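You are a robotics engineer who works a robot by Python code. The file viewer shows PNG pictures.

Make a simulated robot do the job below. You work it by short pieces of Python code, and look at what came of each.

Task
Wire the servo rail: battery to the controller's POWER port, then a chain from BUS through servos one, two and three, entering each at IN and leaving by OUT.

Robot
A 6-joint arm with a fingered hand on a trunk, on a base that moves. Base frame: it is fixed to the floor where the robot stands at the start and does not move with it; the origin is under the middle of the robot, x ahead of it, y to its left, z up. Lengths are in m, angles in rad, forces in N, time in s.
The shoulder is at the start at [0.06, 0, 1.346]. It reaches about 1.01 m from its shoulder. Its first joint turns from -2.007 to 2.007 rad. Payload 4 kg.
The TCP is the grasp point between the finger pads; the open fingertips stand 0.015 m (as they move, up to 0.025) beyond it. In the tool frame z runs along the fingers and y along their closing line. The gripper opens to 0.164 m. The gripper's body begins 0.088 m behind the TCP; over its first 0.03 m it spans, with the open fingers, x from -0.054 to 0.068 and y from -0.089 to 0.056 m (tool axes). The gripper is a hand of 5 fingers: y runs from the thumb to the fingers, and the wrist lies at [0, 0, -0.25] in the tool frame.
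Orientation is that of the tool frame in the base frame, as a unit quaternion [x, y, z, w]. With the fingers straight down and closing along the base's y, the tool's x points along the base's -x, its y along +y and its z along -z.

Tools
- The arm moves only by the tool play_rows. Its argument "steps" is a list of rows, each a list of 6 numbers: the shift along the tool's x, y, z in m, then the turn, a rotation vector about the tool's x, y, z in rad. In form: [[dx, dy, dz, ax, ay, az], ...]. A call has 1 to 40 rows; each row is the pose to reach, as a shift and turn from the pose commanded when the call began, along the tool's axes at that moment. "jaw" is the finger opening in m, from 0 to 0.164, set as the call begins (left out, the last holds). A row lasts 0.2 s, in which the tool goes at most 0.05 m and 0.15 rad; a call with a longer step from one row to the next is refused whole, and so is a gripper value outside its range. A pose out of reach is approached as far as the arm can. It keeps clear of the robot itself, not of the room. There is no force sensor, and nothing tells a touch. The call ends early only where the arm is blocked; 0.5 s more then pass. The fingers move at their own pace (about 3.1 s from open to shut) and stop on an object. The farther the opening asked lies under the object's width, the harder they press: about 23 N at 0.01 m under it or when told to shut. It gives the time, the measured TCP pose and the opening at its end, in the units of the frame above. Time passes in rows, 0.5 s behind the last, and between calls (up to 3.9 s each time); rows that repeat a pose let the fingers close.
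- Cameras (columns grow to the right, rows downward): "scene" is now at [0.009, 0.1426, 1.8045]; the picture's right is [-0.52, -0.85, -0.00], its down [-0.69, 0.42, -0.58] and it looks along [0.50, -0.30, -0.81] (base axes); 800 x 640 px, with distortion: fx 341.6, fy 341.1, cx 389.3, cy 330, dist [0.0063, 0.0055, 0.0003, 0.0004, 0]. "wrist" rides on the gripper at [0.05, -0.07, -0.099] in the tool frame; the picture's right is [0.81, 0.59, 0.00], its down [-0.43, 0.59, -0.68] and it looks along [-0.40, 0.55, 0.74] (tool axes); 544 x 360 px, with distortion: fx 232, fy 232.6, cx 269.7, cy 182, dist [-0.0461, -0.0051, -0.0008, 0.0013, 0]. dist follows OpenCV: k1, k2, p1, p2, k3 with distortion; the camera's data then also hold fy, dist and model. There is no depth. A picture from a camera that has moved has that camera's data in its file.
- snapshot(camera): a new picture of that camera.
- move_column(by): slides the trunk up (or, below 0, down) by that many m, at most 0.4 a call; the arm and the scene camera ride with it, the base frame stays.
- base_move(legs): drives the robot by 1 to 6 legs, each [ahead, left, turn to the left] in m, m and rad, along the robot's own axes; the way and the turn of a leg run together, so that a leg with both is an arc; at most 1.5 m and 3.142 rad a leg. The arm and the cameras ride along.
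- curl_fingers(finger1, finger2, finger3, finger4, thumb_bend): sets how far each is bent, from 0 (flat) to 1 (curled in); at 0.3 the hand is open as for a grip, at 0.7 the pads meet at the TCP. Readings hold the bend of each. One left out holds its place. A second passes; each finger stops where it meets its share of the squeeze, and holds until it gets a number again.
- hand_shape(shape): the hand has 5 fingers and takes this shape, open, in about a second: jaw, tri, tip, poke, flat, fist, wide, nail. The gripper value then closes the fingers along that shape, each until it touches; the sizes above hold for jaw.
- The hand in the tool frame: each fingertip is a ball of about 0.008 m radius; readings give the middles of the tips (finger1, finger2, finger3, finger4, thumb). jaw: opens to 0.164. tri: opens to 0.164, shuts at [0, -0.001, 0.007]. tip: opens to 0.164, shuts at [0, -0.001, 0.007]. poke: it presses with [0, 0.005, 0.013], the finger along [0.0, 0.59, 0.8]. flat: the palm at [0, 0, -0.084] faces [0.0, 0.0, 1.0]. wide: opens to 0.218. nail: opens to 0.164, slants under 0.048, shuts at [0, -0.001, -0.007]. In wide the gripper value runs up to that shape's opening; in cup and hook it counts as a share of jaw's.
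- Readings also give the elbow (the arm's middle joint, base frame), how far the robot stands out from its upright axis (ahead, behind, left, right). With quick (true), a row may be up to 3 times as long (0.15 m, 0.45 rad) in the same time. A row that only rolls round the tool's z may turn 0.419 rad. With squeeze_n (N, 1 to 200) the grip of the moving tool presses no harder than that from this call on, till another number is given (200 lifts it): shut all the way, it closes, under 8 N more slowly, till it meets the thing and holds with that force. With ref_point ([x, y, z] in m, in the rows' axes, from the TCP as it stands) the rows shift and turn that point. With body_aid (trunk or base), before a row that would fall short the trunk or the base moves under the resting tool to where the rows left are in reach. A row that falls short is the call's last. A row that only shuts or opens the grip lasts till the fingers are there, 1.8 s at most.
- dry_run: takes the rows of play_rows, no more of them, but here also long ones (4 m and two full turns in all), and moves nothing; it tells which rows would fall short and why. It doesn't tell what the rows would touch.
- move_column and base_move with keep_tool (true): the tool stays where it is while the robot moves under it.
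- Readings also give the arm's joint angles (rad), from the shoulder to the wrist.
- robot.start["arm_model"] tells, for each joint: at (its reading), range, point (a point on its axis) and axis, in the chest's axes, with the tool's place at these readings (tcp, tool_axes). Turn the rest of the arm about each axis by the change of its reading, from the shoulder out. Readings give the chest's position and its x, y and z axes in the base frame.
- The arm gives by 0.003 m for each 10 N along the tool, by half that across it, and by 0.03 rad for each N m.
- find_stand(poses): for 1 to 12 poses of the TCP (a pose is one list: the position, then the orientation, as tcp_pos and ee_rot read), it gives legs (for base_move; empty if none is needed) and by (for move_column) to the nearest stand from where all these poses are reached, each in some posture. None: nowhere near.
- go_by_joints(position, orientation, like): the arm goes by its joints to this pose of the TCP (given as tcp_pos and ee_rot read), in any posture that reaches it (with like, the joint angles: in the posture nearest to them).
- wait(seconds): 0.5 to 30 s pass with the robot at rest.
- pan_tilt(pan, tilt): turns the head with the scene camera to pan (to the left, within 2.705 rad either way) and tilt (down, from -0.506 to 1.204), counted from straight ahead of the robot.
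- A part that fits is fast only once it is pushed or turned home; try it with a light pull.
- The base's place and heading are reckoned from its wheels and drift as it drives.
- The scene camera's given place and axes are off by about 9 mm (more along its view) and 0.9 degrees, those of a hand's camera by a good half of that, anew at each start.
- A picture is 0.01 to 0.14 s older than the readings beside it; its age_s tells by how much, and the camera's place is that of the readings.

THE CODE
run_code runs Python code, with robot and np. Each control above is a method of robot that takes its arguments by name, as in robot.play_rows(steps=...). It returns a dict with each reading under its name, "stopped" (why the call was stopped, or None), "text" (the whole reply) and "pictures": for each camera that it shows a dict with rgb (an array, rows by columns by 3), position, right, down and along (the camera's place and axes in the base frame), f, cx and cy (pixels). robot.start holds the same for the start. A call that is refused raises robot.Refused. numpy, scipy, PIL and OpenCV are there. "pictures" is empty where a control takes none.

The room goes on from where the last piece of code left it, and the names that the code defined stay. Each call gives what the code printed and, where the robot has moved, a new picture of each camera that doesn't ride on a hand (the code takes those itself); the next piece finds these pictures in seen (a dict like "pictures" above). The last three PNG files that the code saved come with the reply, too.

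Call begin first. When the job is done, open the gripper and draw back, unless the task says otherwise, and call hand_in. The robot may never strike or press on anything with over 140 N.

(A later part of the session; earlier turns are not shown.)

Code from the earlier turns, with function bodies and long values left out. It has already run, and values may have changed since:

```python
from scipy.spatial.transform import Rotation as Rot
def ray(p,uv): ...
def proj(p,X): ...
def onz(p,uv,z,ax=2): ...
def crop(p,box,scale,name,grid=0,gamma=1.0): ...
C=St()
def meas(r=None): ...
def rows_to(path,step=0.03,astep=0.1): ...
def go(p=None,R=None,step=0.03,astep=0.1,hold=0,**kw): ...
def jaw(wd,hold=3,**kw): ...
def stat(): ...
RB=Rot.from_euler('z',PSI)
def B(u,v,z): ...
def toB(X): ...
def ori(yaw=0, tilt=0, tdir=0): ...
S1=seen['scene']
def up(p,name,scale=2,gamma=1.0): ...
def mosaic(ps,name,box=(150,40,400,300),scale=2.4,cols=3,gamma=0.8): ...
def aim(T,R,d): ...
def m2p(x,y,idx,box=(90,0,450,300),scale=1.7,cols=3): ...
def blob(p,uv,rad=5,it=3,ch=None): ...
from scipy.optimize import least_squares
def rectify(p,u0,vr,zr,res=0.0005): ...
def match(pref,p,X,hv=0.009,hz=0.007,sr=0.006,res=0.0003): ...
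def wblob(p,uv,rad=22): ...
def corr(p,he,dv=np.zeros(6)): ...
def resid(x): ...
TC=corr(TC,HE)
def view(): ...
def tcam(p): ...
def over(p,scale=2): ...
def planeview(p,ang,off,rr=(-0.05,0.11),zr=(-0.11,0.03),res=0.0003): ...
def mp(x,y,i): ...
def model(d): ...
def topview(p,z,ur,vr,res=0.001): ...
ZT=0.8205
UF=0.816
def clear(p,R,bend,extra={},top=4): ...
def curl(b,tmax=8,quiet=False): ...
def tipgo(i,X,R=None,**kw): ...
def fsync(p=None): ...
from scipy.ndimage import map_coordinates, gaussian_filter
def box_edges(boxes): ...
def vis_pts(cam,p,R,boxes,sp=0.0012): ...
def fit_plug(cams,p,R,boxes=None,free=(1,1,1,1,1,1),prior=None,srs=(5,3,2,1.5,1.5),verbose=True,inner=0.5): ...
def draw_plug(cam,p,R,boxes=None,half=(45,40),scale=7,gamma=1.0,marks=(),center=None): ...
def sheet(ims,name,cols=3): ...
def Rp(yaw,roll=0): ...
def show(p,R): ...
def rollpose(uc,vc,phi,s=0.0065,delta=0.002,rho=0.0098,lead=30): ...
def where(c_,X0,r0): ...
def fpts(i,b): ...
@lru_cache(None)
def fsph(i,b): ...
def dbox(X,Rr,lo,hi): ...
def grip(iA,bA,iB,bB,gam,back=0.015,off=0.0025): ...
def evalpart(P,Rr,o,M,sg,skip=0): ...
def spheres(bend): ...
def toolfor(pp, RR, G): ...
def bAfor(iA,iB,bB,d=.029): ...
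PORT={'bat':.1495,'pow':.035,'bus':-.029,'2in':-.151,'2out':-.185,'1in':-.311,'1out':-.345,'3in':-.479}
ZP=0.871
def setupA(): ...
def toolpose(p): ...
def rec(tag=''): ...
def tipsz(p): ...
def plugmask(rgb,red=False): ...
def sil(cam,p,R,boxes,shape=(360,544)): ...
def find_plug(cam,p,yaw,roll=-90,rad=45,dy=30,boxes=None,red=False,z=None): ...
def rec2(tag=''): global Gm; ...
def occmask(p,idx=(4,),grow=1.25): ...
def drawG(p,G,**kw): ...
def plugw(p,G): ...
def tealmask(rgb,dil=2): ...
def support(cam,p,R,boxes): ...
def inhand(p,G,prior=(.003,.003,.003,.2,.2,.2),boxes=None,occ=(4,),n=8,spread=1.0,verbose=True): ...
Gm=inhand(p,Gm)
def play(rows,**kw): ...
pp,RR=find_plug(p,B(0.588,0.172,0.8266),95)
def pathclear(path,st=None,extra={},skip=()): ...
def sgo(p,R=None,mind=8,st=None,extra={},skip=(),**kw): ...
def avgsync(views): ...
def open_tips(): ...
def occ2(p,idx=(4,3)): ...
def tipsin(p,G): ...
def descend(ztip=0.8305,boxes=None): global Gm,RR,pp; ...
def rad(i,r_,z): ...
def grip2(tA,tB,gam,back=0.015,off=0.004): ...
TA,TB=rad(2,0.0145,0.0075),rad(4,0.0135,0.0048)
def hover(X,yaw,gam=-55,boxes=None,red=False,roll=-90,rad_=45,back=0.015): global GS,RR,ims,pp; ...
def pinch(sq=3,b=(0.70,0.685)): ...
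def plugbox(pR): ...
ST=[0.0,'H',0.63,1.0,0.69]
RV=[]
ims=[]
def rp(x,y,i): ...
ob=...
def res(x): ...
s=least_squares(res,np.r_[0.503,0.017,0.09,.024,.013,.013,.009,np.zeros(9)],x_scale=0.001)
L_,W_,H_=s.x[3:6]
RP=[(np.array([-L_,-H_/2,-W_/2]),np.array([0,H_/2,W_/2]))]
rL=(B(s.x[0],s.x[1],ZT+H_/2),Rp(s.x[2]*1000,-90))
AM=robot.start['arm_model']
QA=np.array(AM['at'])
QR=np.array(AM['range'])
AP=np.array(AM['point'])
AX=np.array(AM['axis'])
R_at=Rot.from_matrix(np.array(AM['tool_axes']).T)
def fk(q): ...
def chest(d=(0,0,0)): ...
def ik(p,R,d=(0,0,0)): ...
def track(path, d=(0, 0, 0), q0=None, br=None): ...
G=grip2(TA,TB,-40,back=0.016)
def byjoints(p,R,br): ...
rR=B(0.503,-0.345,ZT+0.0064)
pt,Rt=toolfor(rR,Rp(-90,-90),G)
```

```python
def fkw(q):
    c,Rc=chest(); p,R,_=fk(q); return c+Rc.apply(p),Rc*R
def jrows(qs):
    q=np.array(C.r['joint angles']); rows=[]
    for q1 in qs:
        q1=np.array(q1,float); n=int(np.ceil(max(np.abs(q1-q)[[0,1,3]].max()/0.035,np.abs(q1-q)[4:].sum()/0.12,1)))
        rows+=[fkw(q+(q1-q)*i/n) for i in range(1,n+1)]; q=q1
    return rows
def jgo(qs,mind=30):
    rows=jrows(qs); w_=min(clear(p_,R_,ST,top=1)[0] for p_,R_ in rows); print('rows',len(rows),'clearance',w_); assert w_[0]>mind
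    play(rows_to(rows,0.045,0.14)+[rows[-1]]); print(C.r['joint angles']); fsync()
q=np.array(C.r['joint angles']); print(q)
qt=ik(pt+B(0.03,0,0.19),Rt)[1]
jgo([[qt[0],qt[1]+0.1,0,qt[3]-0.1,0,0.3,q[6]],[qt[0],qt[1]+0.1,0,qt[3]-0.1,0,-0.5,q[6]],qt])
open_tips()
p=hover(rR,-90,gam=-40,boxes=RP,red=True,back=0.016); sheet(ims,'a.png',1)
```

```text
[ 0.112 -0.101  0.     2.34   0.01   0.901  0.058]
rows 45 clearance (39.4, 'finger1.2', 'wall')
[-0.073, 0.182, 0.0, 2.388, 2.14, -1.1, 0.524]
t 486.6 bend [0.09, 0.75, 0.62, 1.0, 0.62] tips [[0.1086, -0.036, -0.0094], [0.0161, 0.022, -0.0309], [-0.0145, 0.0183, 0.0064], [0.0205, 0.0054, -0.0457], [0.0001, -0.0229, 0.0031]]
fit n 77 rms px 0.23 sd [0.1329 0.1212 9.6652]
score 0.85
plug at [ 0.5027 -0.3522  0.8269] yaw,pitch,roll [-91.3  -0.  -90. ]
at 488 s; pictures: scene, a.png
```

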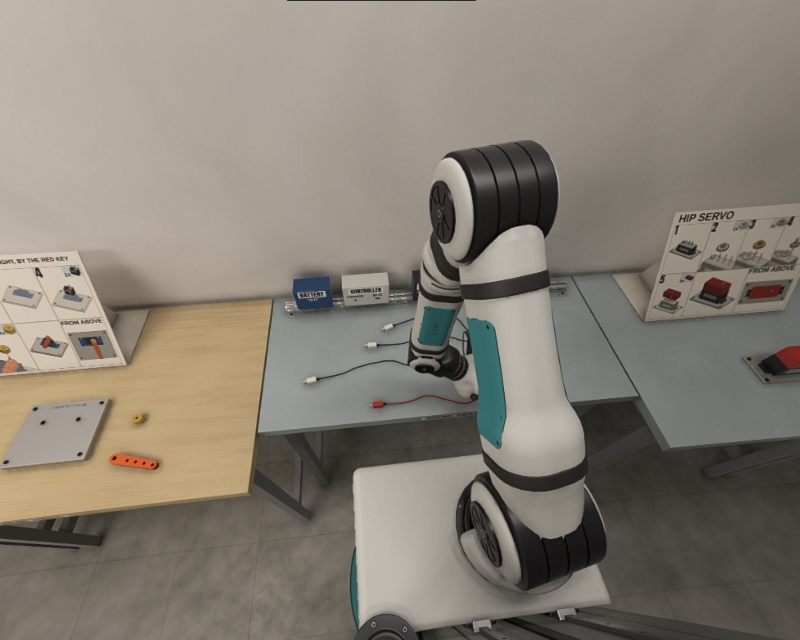

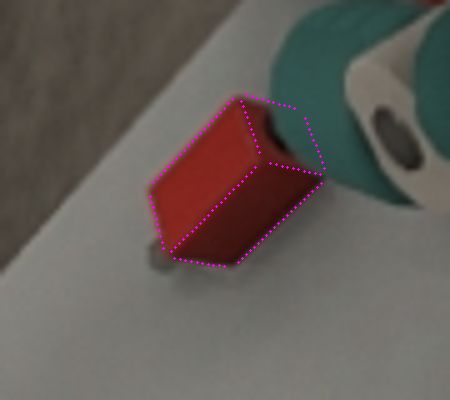

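```python
p=descend(ztip=0.8312,boxes=RP); p=pinch(sq=4); sheet(ims,'a.png',4)
```

```text
sync [0.3092 2.0279 1.5354] fits [[0.5024, -0.3513, 0.8269], [0.502, -0.3526, 0.8269], [0.5025, -0.3524, 0.8269]]
plug at [ 0.5023 -0.3521  0.8269] yaw,pitch,roll [-90.8  -0.  -90. ]
low t 492.6 err [ 0.2 -0.9 -0.3] bend [0.09, 0.75, 0.62, 1.0, 0.62] [-0.0145, 0.0183, 0.0064] [-0.0003, -0.0219, 0.0034]
tips z [0.8293 0.8291] moved 0.0010000000000000009
[[-19.8, -3.1, -21.4], [-18.4, -2.7, 21.3]]
close t 494.6 err [ 0.2 -0.9 -0.4] bend [0.1, 0.75, 0.64, 1.0, 0.65] [-0.0109, 0.0164, 0.006] [0.0001, -0.0168, 0.0045]
wait t 495.1 err [ 0.2 -0.9 -0.4] bend [0.1, 0.75, 0.65, 1.0, 0.68] [-0.0111, 0.0137, 0.0054] [-0.0005, -0.0138, 0.005]
lifted t 495.9 err [0.3 0.4 0.6] bend [0.1, 0.75, 0.64, 1.0, 0.68] [-0.0107, 0.0161, 0.0069] [-0.0001, -0.0082, 0.0029]
dist 26.8
at 496 s; pictures: scene, a.png
```

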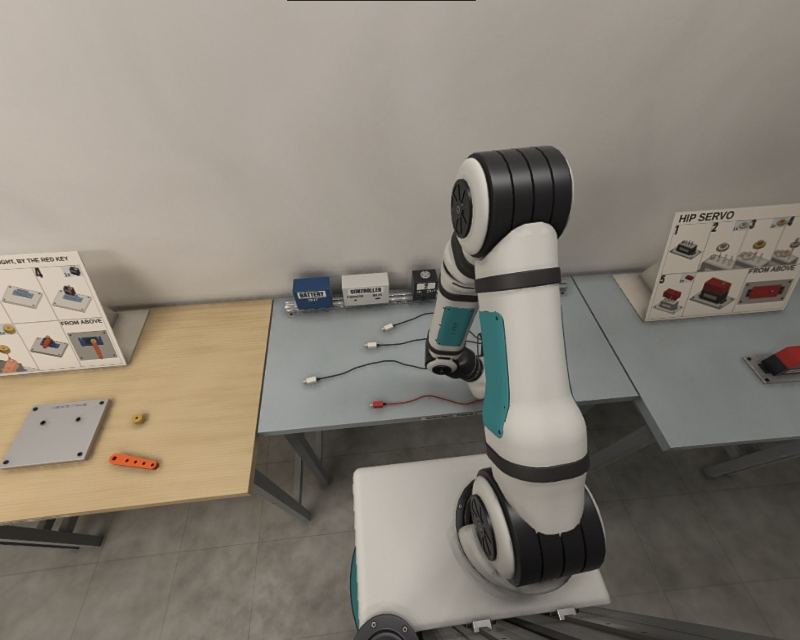

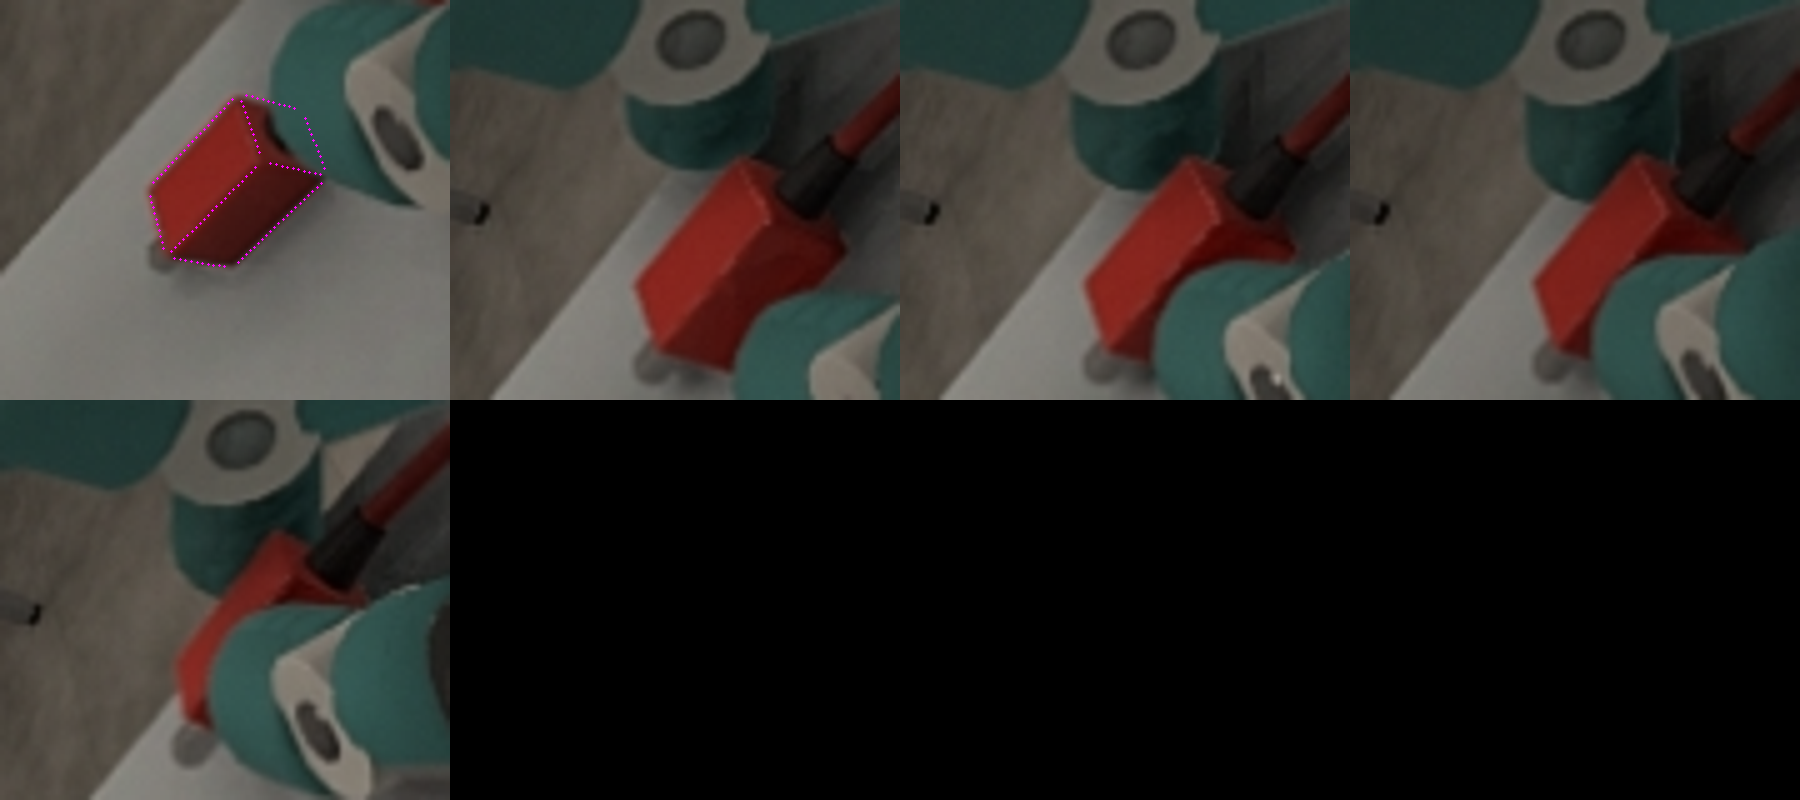

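```python
ims=[]
go(C.p+[0,0,0.025],step=0.01); rec('up')
play([(C.p,C.R)],squeeze_n=7); C.r=robot.curl_fingers(finger3=0.70,thumb_bend=0.68); C.r=robot.wait(seconds=1.5); p=rec('7N')
import inspect
def refine(p,G,boxes,pts=(),occ=(4,),srs=(3,2,1.5,1.2),wt=1.0,prior=(.003,.003,.003,.25,.25,.25)):
    # in-hand fit on edges, with the tips' middle on the plug's mid-plane and optional clicked points
    cam=tcam(p); oc=occ2(p,occ); g=gaussian_filter(cam['rgb'].astype(float),(0.6,0.6,0)); x=np.zeros(6); R0=Rot.from_matrix(G[1]); mid=p['tips'][[2,4]].mean(0); c0=G[0]+G[1]@[-.008,0,0]
    def pose(x): R=Rot.from_rotvec(x[3:])*R0; return c0+x[:3]-R.apply([-.008,0,0]),R
    for sr in ((None,) if pts else ())+tuple(srs):
        o,R=pose(x); P,D,S=vis_pts(cam,o,R,boxes,0.0008); uv=proj(cam,o+R.apply(P)); t=proj(cam,o+R.apply(P+D*1e-4))-uv; t/=np.linalg.norm(t,axis=1)[:,None]; n=np.c_[-t[:,1],t[:,0]]
        if sr is None: q=uv; w=np.zeros(len(P))
        else:
            s=np.arange(-sr-.5,sr+.51,.25); Q=uv[:,None]+n[:,None]*s[None,:,None]
            pr=np.stack([map_coordinates(g[...,k],[Q[...,1],Q[...,0]],order=3,mode='nearest',prefilter=False) for k in range(3)],-1)
            dr=pr[:,4:]-pr[:,:-4]; mag=np.sqrt(dr.mean(2)**2+4*(dr[...,0]-dr[...,2])**2); ss=s[2:-2]; ii=np.arange(len(P))
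            k=np.clip((mag*np.exp(-ss**2/(2*(sr*.9)**2))).argmax(1),1,len(ss)-2)
            for _ in range(2): k=np.clip(k+(mag[ii,k+1]>mag[ii,k])*1-(mag[ii,k-1]>mag[ii,k])*1,1,len(ss)-2)
            m0,m1,m2=mag[ii,k-1],mag[ii,k],mag[ii,k+1]; q=uv+n*(ss[k]+.25*np.clip(.5*(m0-m2)/np.minimum(m0-2*m1+m2,-1e-6),-1,1))[:,None]
            w=np.clip(m1/12,0,1)*(m1>2)*(m1>=m0)*(m1>=m2)*np.where(S,1,.7)
            for a_ in (uv,q): qi=np.round(a_).astype(int); w=w*~oc[qi[:,1],qi[:,0]]
        def f(x):
            o,R=pose(x); e=[((proj(cam,o+R.apply(P))-q)*n).sum(1)*w/0.6,x/np.array(prior),[R.inv().apply(mid-o)[2]/0.0007*wt]]
            e+=[(proj(cam,o+R.apply(X))-np.array(uv_))/0.3 for X,uv_ in pts]
            return np.concatenate(e)
        s_=least_squares(f,x,loss='soft_l1',x_scale=[.001]*3+[.03]*3); x=s_.x
    o,R=pose(x); cam['occ']=oc; return (o,R.as_matrix()),support(cam,o,R,boxes)
def inhand(p,G,boxes,pts=(),n=8,spread=1.0,verbose=True,**kw):
    rng=np.random.default_rng(1); out=[]
    for k in range(n):
        d=rng.normal(size=6)*[.001,.001,.001,.1,.1,.1]*(k>0)*spread; R0=Rot.from_rotvec(d[3:])*Rot.from_matrix(G[1])
        out.append(refine(p,(G[0]+G[1]@[-.008,0,0]+d[:3]-R0.apply([-.008,0,0]),R0.as_matrix()),boxes,pts,**kw))
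    out.sort(key=lambda t:-t[1])
    if verbose:
        for G_,s in out[:3]: print('   sup %.2f'%s,'nose tip',((G_[0]+G_[1]@[.009,0,0])*1e3).round(1),'ypr',(RB.inv()*p['Rt']*Rot.from_matrix(G_[1])).as_euler('ZYX',degrees=True).round(1),tipsin(p,G_))
    return out[0][0]
def guessG(p,gam,back=0.017):
    return grip2(p['tips'][2],p['tips'][4],gam,back=back,off=0.003)[:2]
Gm=inhand(p,guessG(p,-40),RP,n=12)
PIN=[np.array([x,0.00275*np.cos(a),0.00275*np.sin(a)]) for x in (0.0068,) for a in np.arange(0,6.28,0.5)]+[np.array([0.0093,0,0])]
def drawG(p,G,boxes=None,marks=(),**kw):
    mk=[G[0]+G[1]@x for x in PIN] if boxes is RP else []
    return draw_plug(tcam(p),G[0],Rot.from_matrix(G[1]),boxes=boxes,marks=mk+[p['Rt'].inv().apply(X-p['pt']) for X in marks],**kw)
sheet([drawG(p,Gm,RP,scale=10,half=(35,35),gamma=0.7)],'a.png',1)
```

```text
up t 497.0 err [ 0.4 -1.5  0.1] bend [0.1, 0.75, 0.64, 1.0, 0.75] [-0.0111, 0.0156, 0.0083] [-0.0003, -0.0076, 0.0033]
7N t 500.4 err [ 0.3 -1.5  0.1] bend [0.1, 0.75, 0.65, 1.0, 0.69] [-0.0098, 0.0131, 0.0067] [-0.0001, -0.0076, 0.0032]
   sup 1.32 nose tip [ 9.4  6.9 27.1] ypr [-96.7  -3.9 -75.7] [[-16.6, -6.1, -11.5], [-18.1, -3.2, 11.4]]
   sup 1.32 nose tip [ 9.4  6.9 27.2] ypr [-96.6  -3.5 -76.8] [[-16.7, -5.8, -11.5], [-18.2, -3.4, 11.4]]
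   sup 1.31 nose tip [ 7.4  2.  31.2] ypr [-88.4   9.9 -77.4] [[-20.4, -4.5, -11.6], [-19.2, -2.4, 11.4]]
at 500 s; pictures: scene, a.png
```

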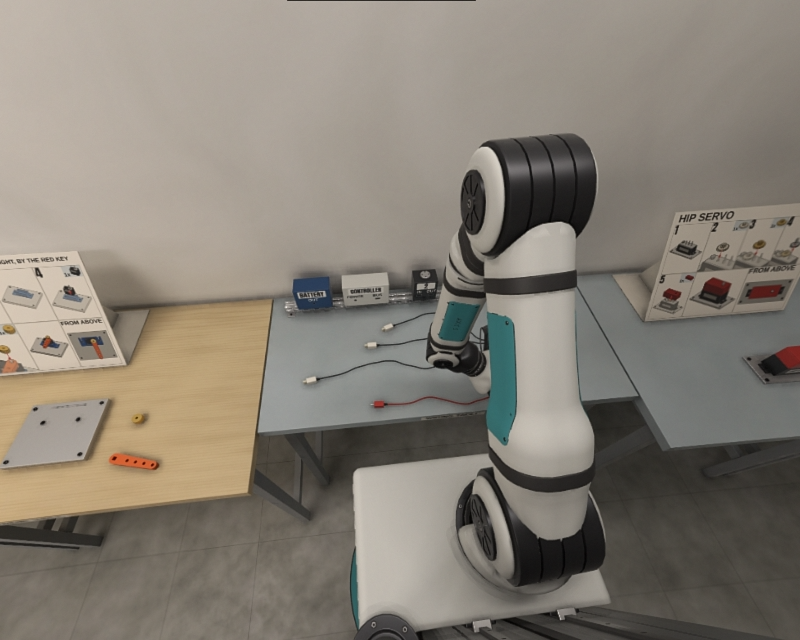

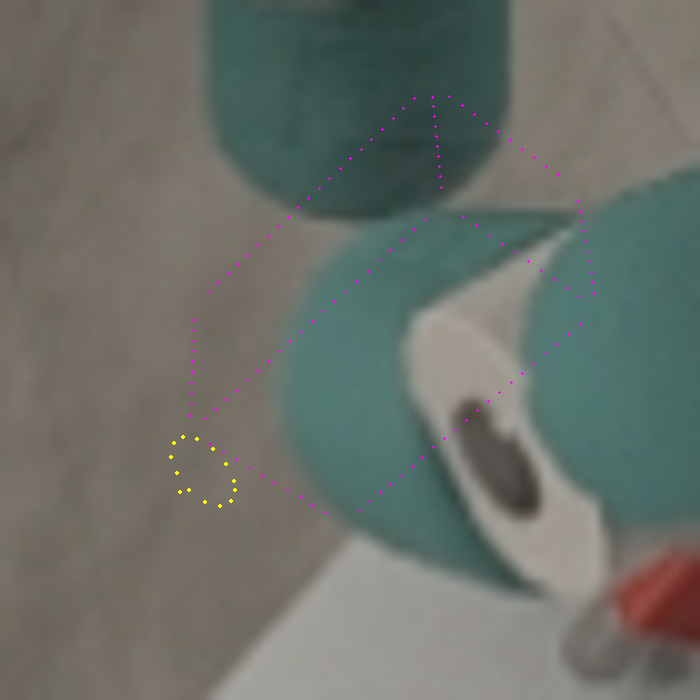

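```python
sheet(ims,'a.png',2); over(p).rotate(180).save('b.png')
```

```text
at 500 s; pictures: a.png, b.png
```

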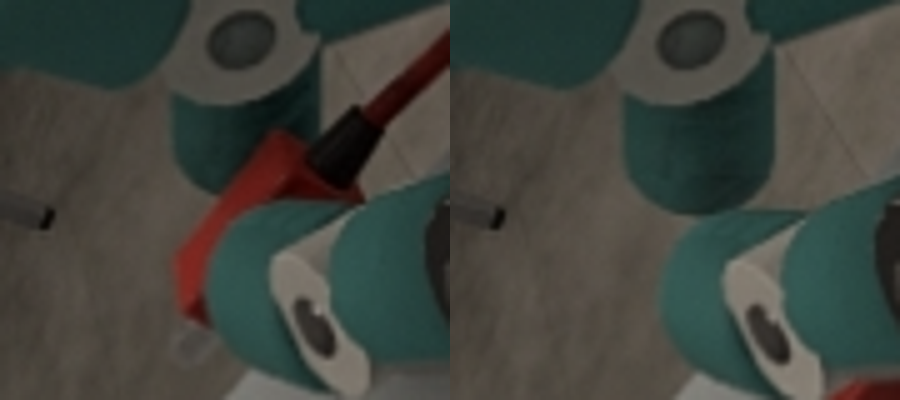

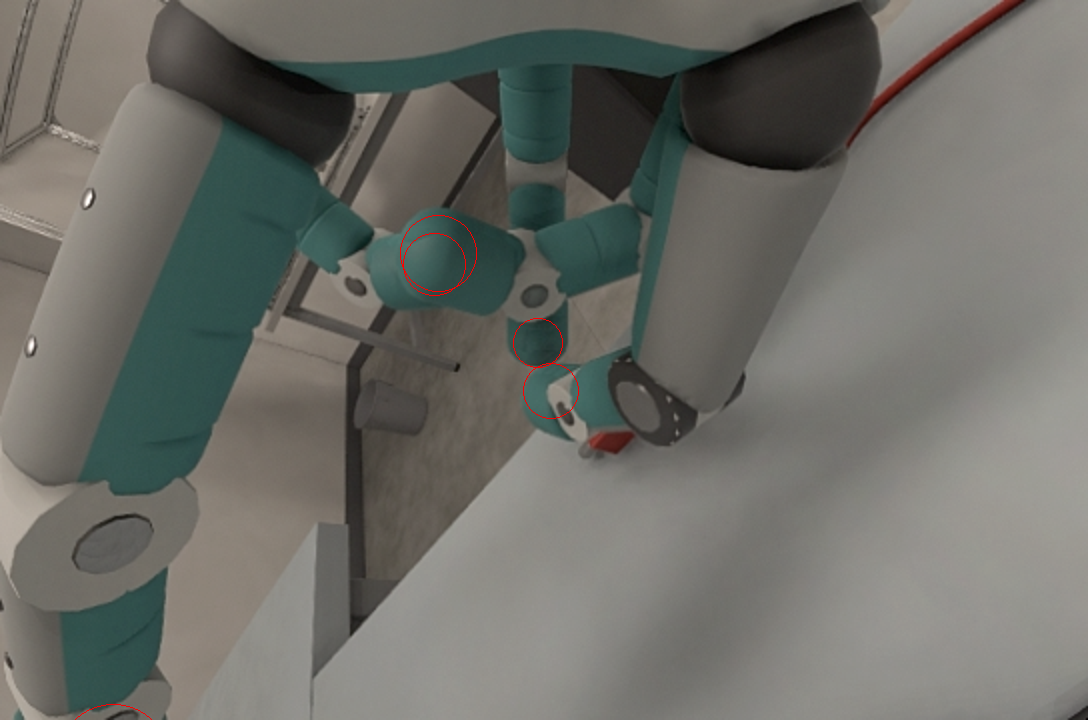

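```python
play([(C.p,C.R)],squeeze_n=10); open_tips()
p=hover(pp,-91,gam=-40,boxes=RP,red=True,back=0.015,rad_=25)
p=descend(ztip=0.8312,boxes=RP); p=pinch(sq=4,b=(0.71,0.69))
C.r=robot.wait(seconds=1); rec('wait')
play([(C.p,C.R)],squeeze_n=8); C.r=robot.curl_fingers(finger3=0.72); C.r=robot.wait(seconds=1.5); p=rec('8N')
sheet(ims[-4:],'a.png',4)
```

```text
t 505.8 bend [0.03, 0.75, 0.62, 1.0, 0.61] tips [[0.1112, -0.0375, -0.0107], [0.0161, 0.022, -0.0309], [-0.0148, 0.0198, 0.0066], [0.0205, 0.0054, -0.0457], [0.0007, -0.0226, 0.0041]]
fit n 59 rms px 0.19 sd [ 0.2016  0.1902 14.8515]
score 0.63
plug at [ 0.5044 -0.3597  0.8269] yaw,pitch,roll [-89.4   0.  -90. ]
sync [0.4762 1.6661 0.3727] fits [[0.504, -0.3582, 0.8269], [0.5046, -0.3589, 0.8269], [0.5044, -0.3579, 0.8269]]
plug at [ 0.5043 -0.3583  0.8269] yaw,pitch,roll [-88.4  -0.  -90. ]
low t 510.3 err [-1.5 -0.1 -0.4] bend [0.03, 0.75, 0.62, 1.0, 0.61] [-0.0144, 0.02, 0.0073] [0.0007, -0.0226, 0.0041]
tips z [0.8299 0.8295] moved 0.0
[[-17.8, -3.1, -23.0], [-16.3, -2.8, 22.3]]
close t 511.9 err [-1.5 -0.  -0.2] bend [0.03, 0.75, 0.64, 1.0, 0.65] [-0.012, 0.0169, 0.0068] [0.0005, -0.0189, 0.0067]
wait t 512.4 err [-1.5  0.1 -0.2] bend [0.03, 0.75, 0.65, 1.0, 0.69] [-0.0111, 0.0155, 0.0072] [-0.0009, -0.0156, 0.007]
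wait t 512.9 err [-1.6 -0.1 -0.3] bend [0.03, 0.75, 0.65, 1.0, 0.7] [-0.0111, 0.0155, 0.0072] [0.0, -0.0085, 0.0049]
lifted t 513.7 err [-0.6  0.1 -0.6] bend [0.03, 0.75, 0.63, 1.0, 0.7] [-0.0108, 0.0169, 0.0076] [0.0008, -0.0082, 0.0038]
dist 27.9
wait t 514.7 err [-0.6 -0.  -0.8] bend [0.03, 0.75, 0.63, 1.0, 0.7] [-0.0108, 0.0169, 0.0076] [0.0008, -0.0082, 0.0038]
8N t 518.2 err [-0.6 -0.  -0.8] bend [0.03, 0.75, 0.63, 1.0, 0.71] [-0.0119, 0.0174, 0.0093] [0.0009, -0.0052, 0.0043]
at 518 s; pictures: scene, a.png
```

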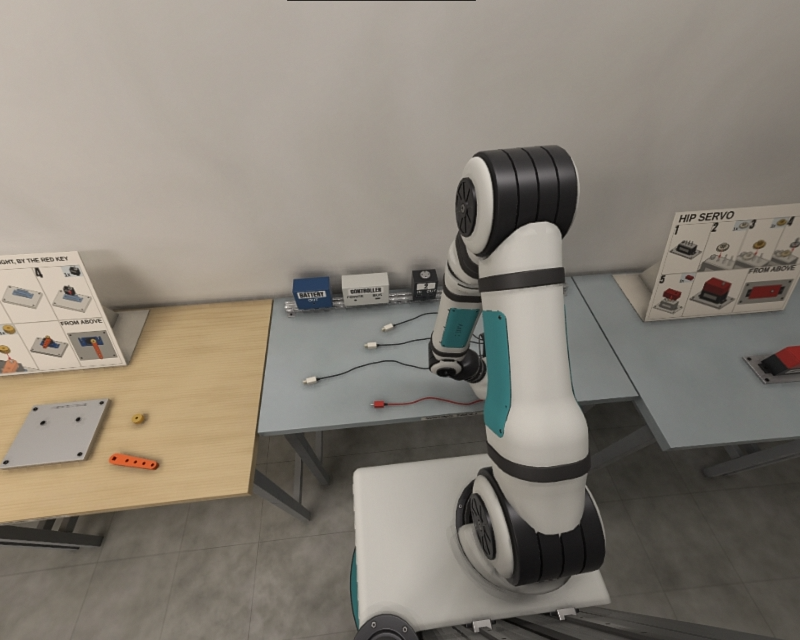

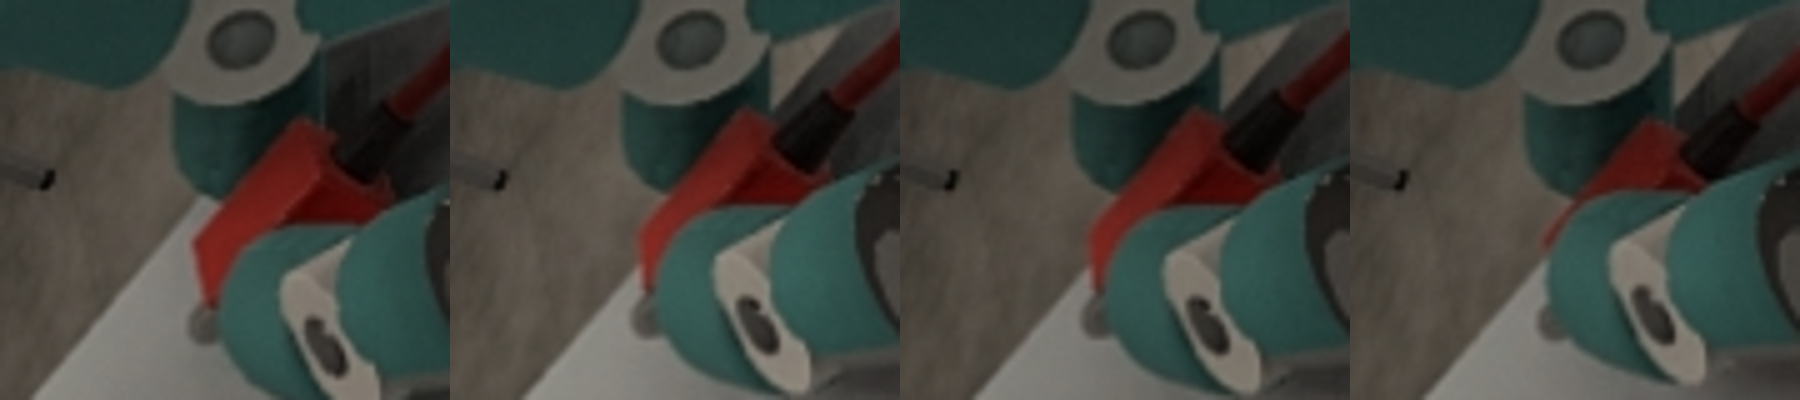

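```python
Gm=guessG(p,-40,back=0.016)
def pgo(X,R,mind=8,hold=0,**kw):
    pt,Rt=toolfor(X,R,Gm); return sgo(pt,Rt,mind=mind,hold=hold,**kw)
go(C.p+[0,0,0.02],step=0.01)
pgo(B(0.53,-0.315,0.94),Rp(-85,-80),step=0.02,astep=0.08)
pgo(B(0.68,-0.19,0.95),Rp(-45,-75),step=0.02,astep=0.08); ims=[]; rec()
pgo(B(0.75,-0.02,0.92),Rp(-10,-60),step=0.02,astep=0.08)
pgo(B(0.78,0.035,0.873),Rp(0,-50),step=0.02,astep=0.08,hold=3); p=rec(); stat()
Gm=inhand(p,Gm,RP,n=10)
PW=B(0.8161,0.0352,0.8705)
sheet([drawG(p,Gm,RP,marks=[PW],scale=8,half=(50,50),gamma=0.8)],'a.png',1); over(p).rotate(180).save('b.png')
```

```text
t 523.0 err [ 1.6  0.4 -0.8] bend [0.03, 0.75, 0.63, 1.0, 0.72] [-0.0119, 0.0174, 0.0093] [0.0009, -0.0052, 0.0043]
 t 526.8 err [0.2 1.2 0.4] bend [0.03, 0.75, 0.63, 1.0, 0.72] [-0.0119, 0.0174, 0.0093] [0.0009, -0.0052, 0.0043]
t 526.8 tcp [ 0.76   -0.0325  0.8842] err mm [-1.3438  1.2698 -0.5714] rot err [ 0.0029  0.001  -0.0014] w 0.1013 q [-0.356, 0.67, 0.0, 2.211, 0.031, -0.661, 1.792]
   sup 3.59 nose tip [ 5.4  7.7 26.2] ypr [ -1.7  -1.3 -47.1] [[-12.6, -6.3, -13.3], [-12.7, -5.0, 13.2]]
   sup 3.35 nose tip [ 1.6 11.7 31. ] ypr [ -7.3  15.8 -44.5] [[-12.8, -6.7, -12.9], [-19.9, -3.4, 12.4]]
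   sup 3.31 nose tip [12.1  7.7 26.8] ypr [  0.7  -5.3 -22. ] [[-18.4, -9.3, -11.7], [-16.5, 3.1, 11.6]]
at 527 s; pictures: scene, a.png, b.png
```

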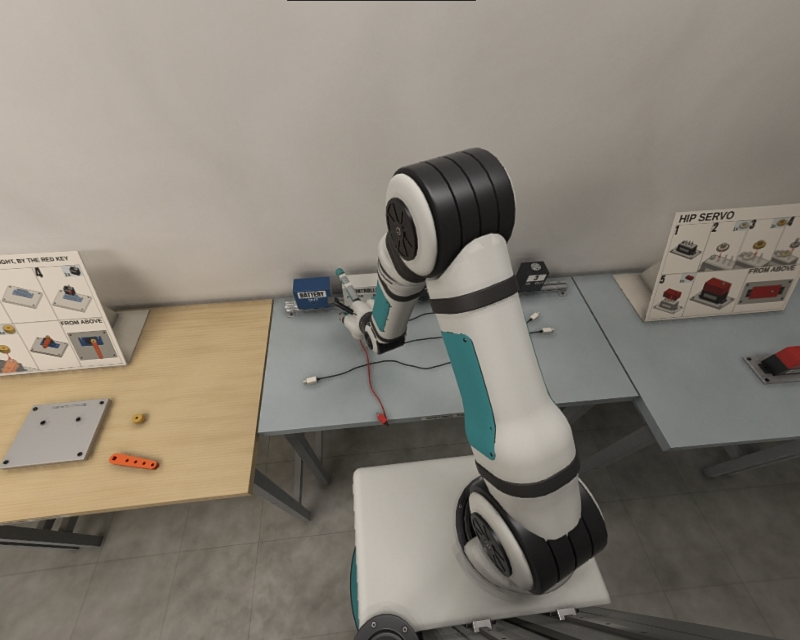

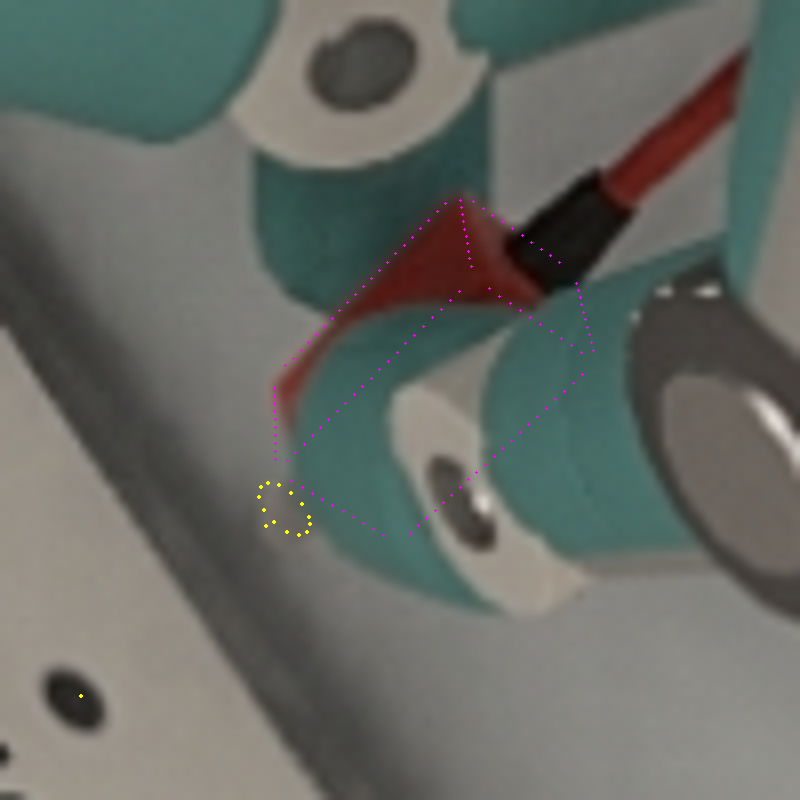

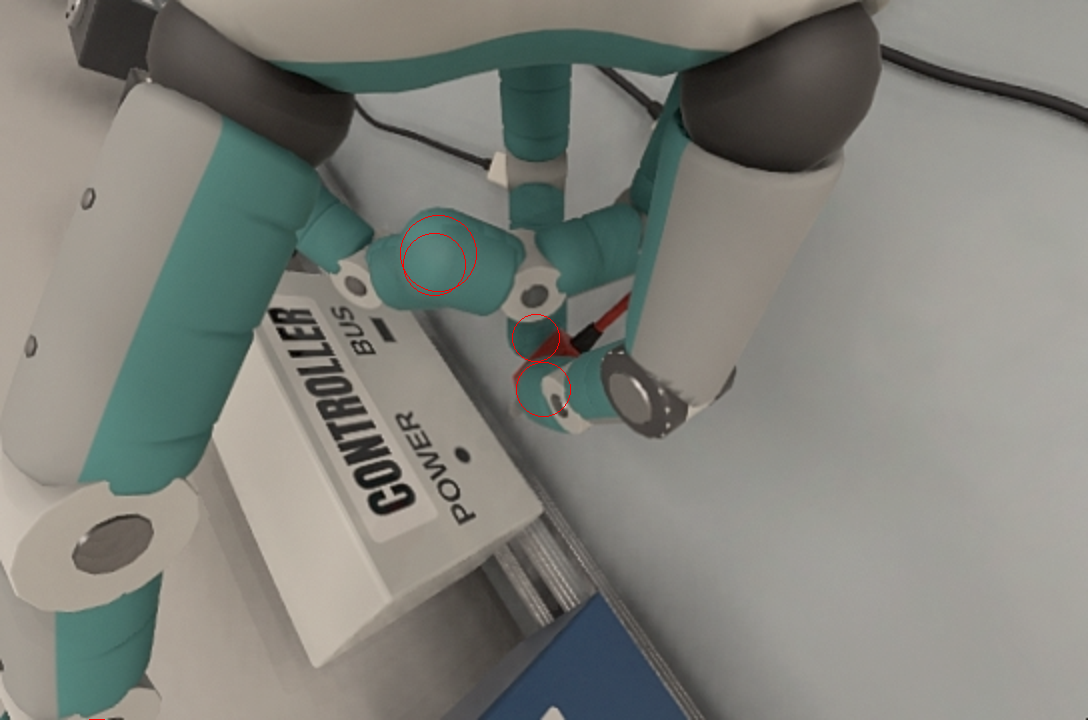

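```python
def portfix(p,X,rad=6):
    uv=blob(p,proj(p,X),rad=rad); Y=toB(X); o,d=ray(p,uv); o=toB(o); d=toB(d); return B(*(o+d*(Y[0]-o[0])/d[0]))
print(toB(portfix(p,PW)))
fsync(p)
def pin_to(du,dv=0,dz=0,R=None,**kw):
    # du: place of the plug body's front face relative to the device's face
    R=RI if R is None else R
    pt,Rt=toolfor(PW+B(du,dv,dz),R,Gm); go(pt,Rt,**kw)
RI=Rp(0,-50); ims=[]; vs=[]
print(clear(*toolfor(PW,RI,Gm),[0,'H',.63,1,.71],top=4))
for du in (-0.022,-0.017,-0.013):
    pin_to(du,hold=2); p=view(); vs.append(p); print(toB(portfix(p,PW)),((p['pt']+p['pm'])/2-C.p)*1e3)
    ims.append(drawG(p,Gm,RP,marks=[PW],scale=8,half=(35,35),gamma=0.8,center=(272,178)))
sheet(ims,'a.png',3)
```

```text
[0.8161 0.0354 0.8717]
[(-2.2, 'finger2.1', 'ctl'), (4.4, 'thumb_bend.2', 'ctl'), (6.9, 'finger3.2', 'ctl'), (22.4, 'finger4.2', 'ctl')]
[0.8161 0.0346 0.8691] [ 0.3082 -0.821  -0.1475]
[0.8161 0.0342 0.8701] [ 0.6971 -0.4599  0.1343]
[0.8161 0.0342 0.8695] [ 0.4556 -0.3376 -0.792 ]
at 529 s; pictures: scene, a.png
```

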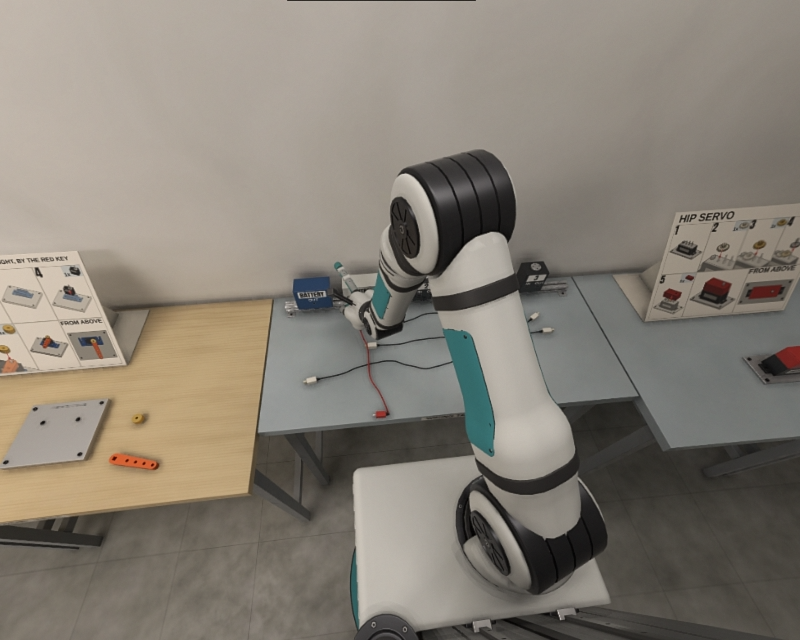

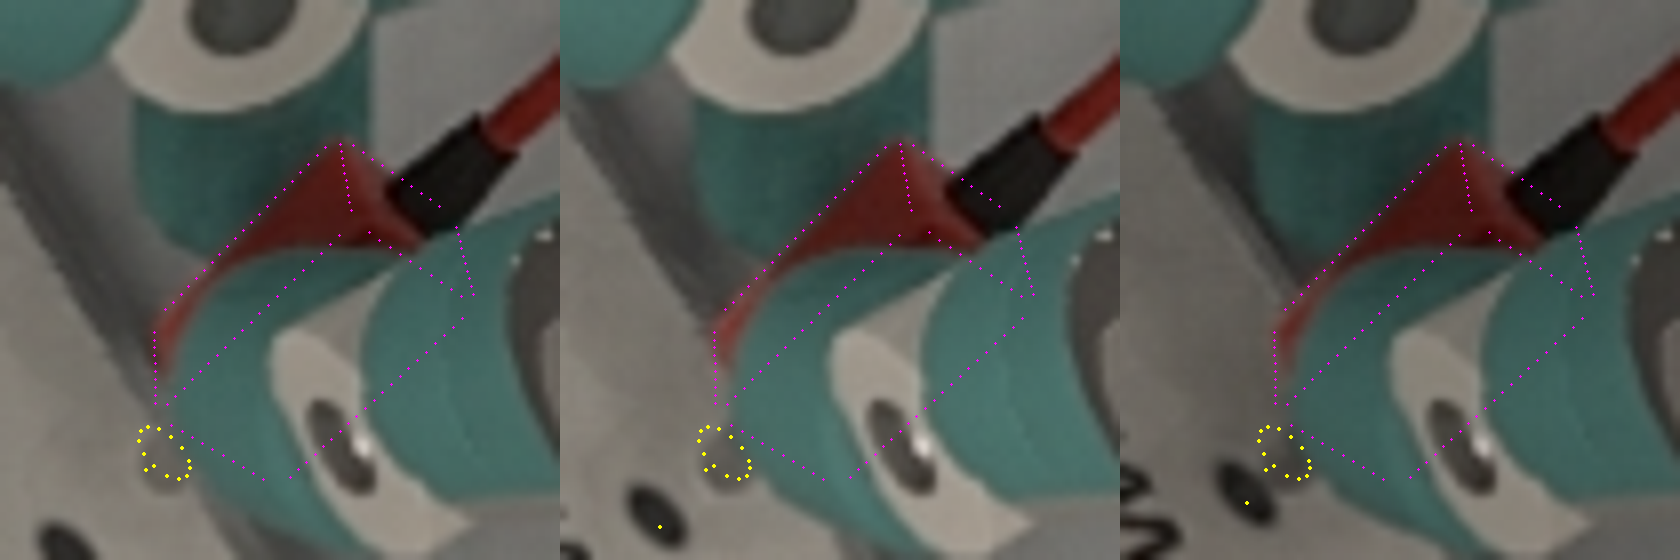

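```python
def px(x,y,center=(272,178),half=(35,35),scale=8):
    return (center[0]+half[0]-x/scale-.5, center[1]+half[1]-y/scale-.5)
Gm=inhand(vs[1],Gm,RP,pts=[(np.array([0.0065,0,0]),px(168,463))],n=5,spread=0.5)
avgsync(vs); PW=np.mean([portfix(p,PW) for p in vs],0); print(toB(PW))
def state(p,tag=''):
    e=((p['pt']+p['pm'])/2-C.p); print(tag,'err',toB(e*1e3).round(1),'tips',(p['tips'][[2,4]]*1e3).round(1).tolist())
ims=[]
def step(du,dv=0,dz=0,boxes=RP,hold=1,**kw):
    pin_to(du,dv,dz,hold=hold,step=0.004,**kw); p=view(); state(p,(du,dv,dz)); ims.append(drawG(p,Gm,boxes,marks=[PW],scale=6,half=(35,35),gamma=0.8,center=(272,178))); return p
pt,Rt=toolfor(PW,RI,Gm); los=Gm[0]+Gm[1]@[0.0065,0,0]-TC['position']; los=toB(Rt.apply(los/np.linalg.norm(los))); print('los',los)
for s_ in (-0.006,-0.002,0.0):
    p=step(*(np.array([-0.0078,0,0])+los*s_))
for du in (-0.0055,-0.003): p=step(du)
sheet(ims,'a.png',3)
```

```text
sup 4.01 nose tip [ 6.9  6.  25. ] ypr [  5.1 -11.2 -63.8] [[-14.3, -4.8, -12.8], [-9.5, -9.3, 12.8]]
   sup 4.01 nose tip [ 6.9  6.  25. ] ypr [  5.1 -11.2 -63.6] [[-14.3, -4.9, -12.8], [-9.5, -9.2, 12.8]]
   sup 4.01 nose tip [ 6.9  6.  25. ] ypr [  5.1 -11.2 -63.5] [[-14.3, -4.9, -12.8], [-9.5, -9.2, 12.8]]
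[0.8161 0.0343 0.8696]
los [ 0.3226 -0.1294 -0.9377]
(np.float64(-0.009735619561654111), np.float64(0.0007761423270376282), np.float64(0.005625920369212716)) err [-0.5 -0.6 -0.3] tips [[-11.9, 17.4, 9.3], [0.9, -5.2, 4.3]]
(np.float64(-0.00844520652055137), np.float64(0.0002587141090125427), np.float64(0.0018753067897375722)) err [-0.  -0.2  0.2] tips [[-11.9, 17.4, 9.3], [0.9, -5.2, 4.3]]
(np.float64(-0.0078), np.float64(0.0), np.float64(0.0)) err [ 0.4 -0.4  0.9] tips [[-11.9, 17.4, 9.3], [0.9, -5.2, 4.3]]
(-0.0055, 0, 0) err [-1.3 -0.2  1.1] tips [[-12.0, 16.2, 9.7], [0.1, -5.4, 1.7]]
(-0.003, 0, 0) err [-2.6 -2.3  2. ] tips [[-12.0, 16.2, 9.7], [0.0, -5.7, 4.1]]
at 533 s; pictures: scene, a.png
```

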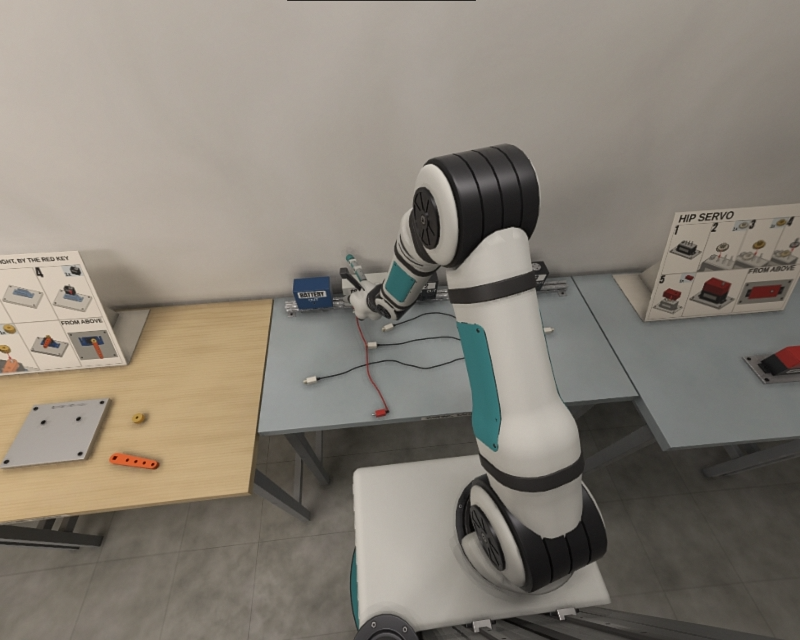

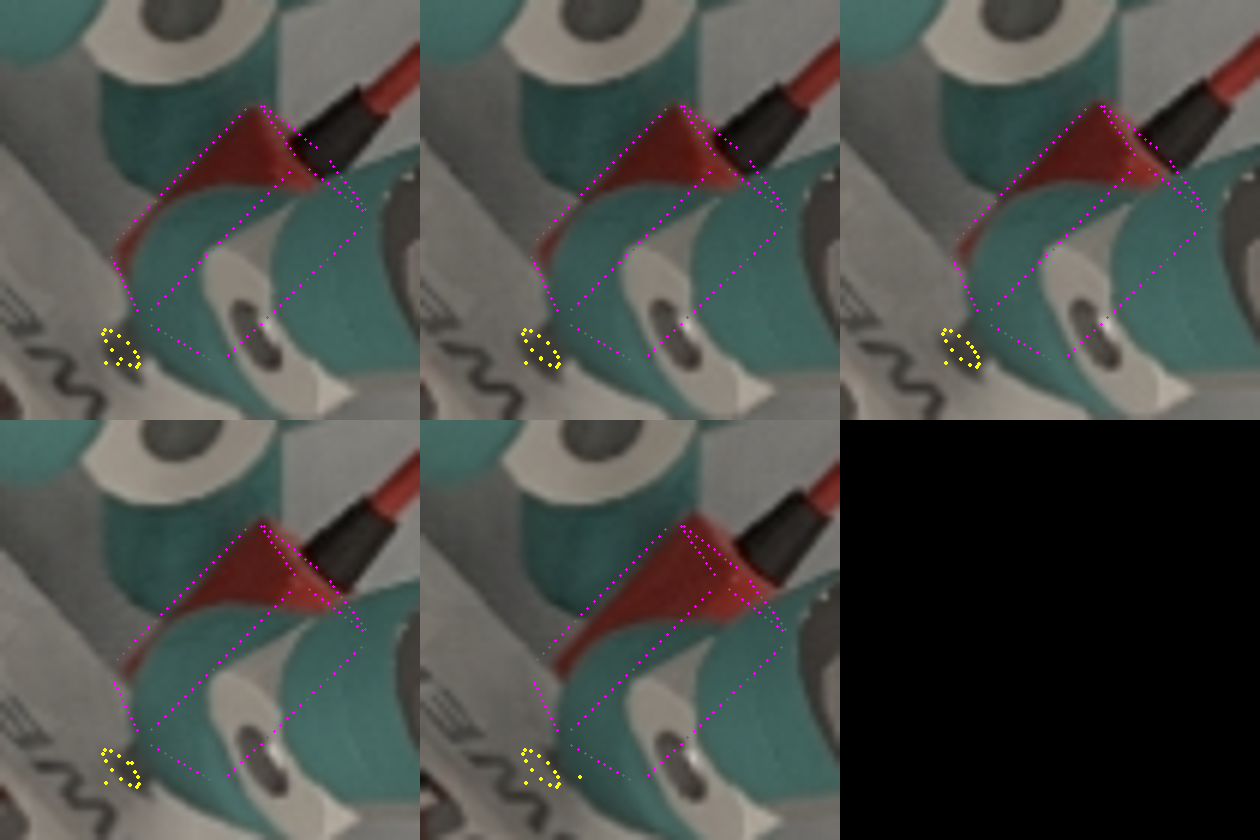

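```python
go(C.p+B(-0.012,0,0),step=0.006)
go(vs[1]['pc'],vs[1]['Rc'],hold=2); p=view(); state(p)
def zoom(p,name='a.png',center=(277,178),half=(33,33),scale=14,gamma=0.7):
    im=crop(p,(center[0]-half[0],center[1]-half[1],center[0]+half[0],center[1]+half[1]),scale,None,gamma=gamma).rotate(180); im.save(name)
    global ZM; ZM=dict(center=center,half=half,scale=scale)
def zp(x,y): return px(x,y,**ZM)
zoom(p)
```

```text
err [ 0.3 -0.5  1. ] tips [[-9.7, 14.0, 8.5], [0.3, -6.1, 3.1]]
at 536 s; pictures: scene, a.png
```

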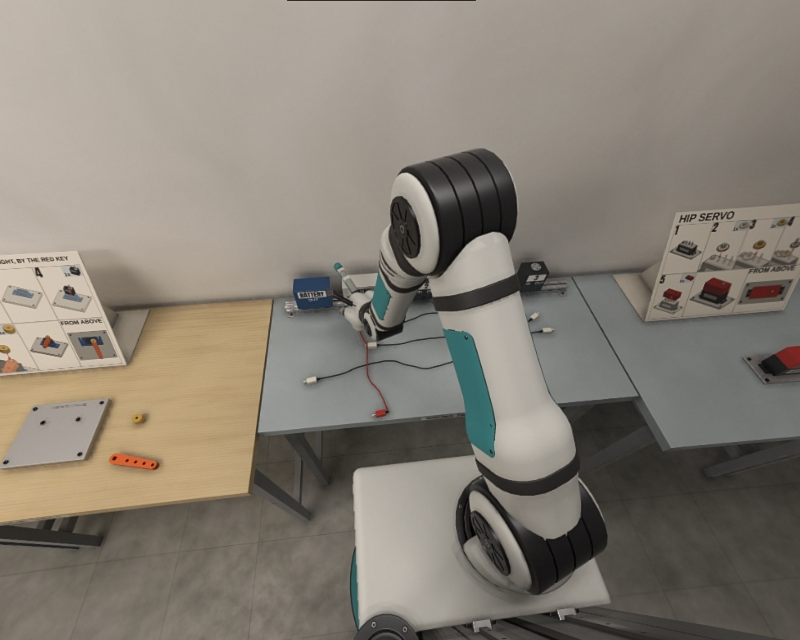

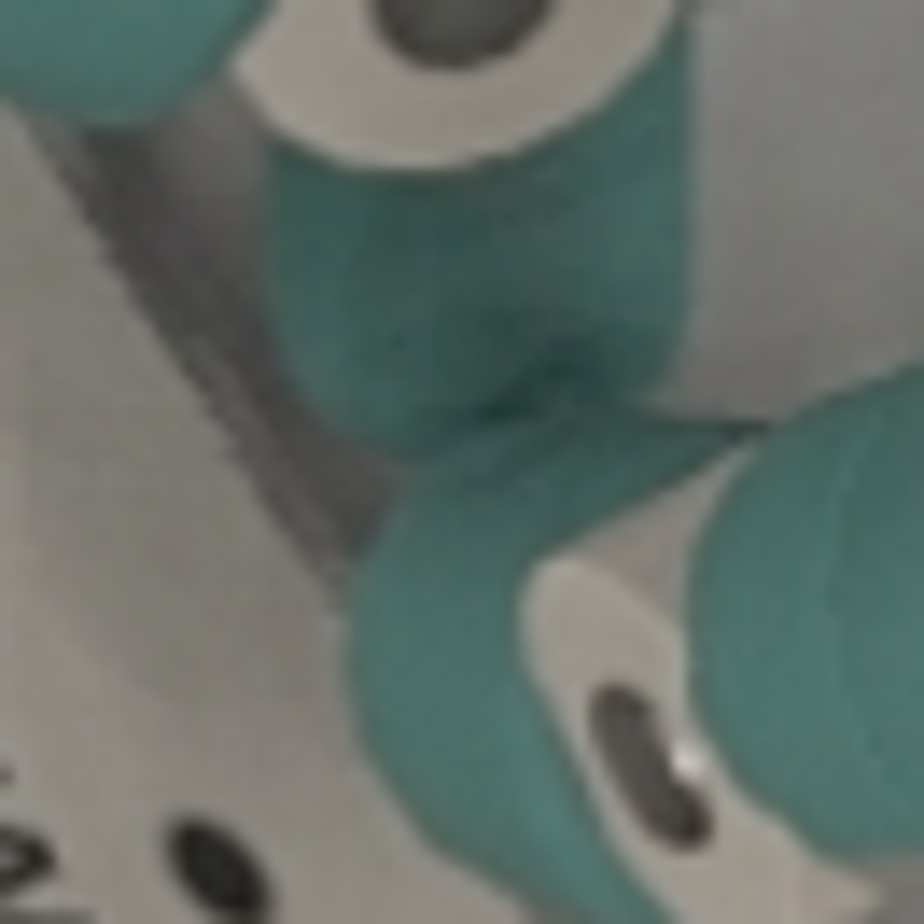

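```python
play([(C.p,C.R)],squeeze_n=10)
go(C.p+B(-0.045,0,0.01),hold=1); curl([None,None,0.55,None,0.58],tmax=2); p=view(); over(p).rotate(180).save('a.png')
```

```text
t 539.7 bend [0.03, 0.76, 0.55, 1.0, 0.58] tips [[0.1112, -0.0375, -0.0107], [0.0144, 0.0215, -0.0322], [-0.022, 0.0307, 0.0061], [0.0205, 0.0054, -0.0457], [0.0006, -0.0297, 0.0044]]
at 540 s; pictures: scene, a.png
```

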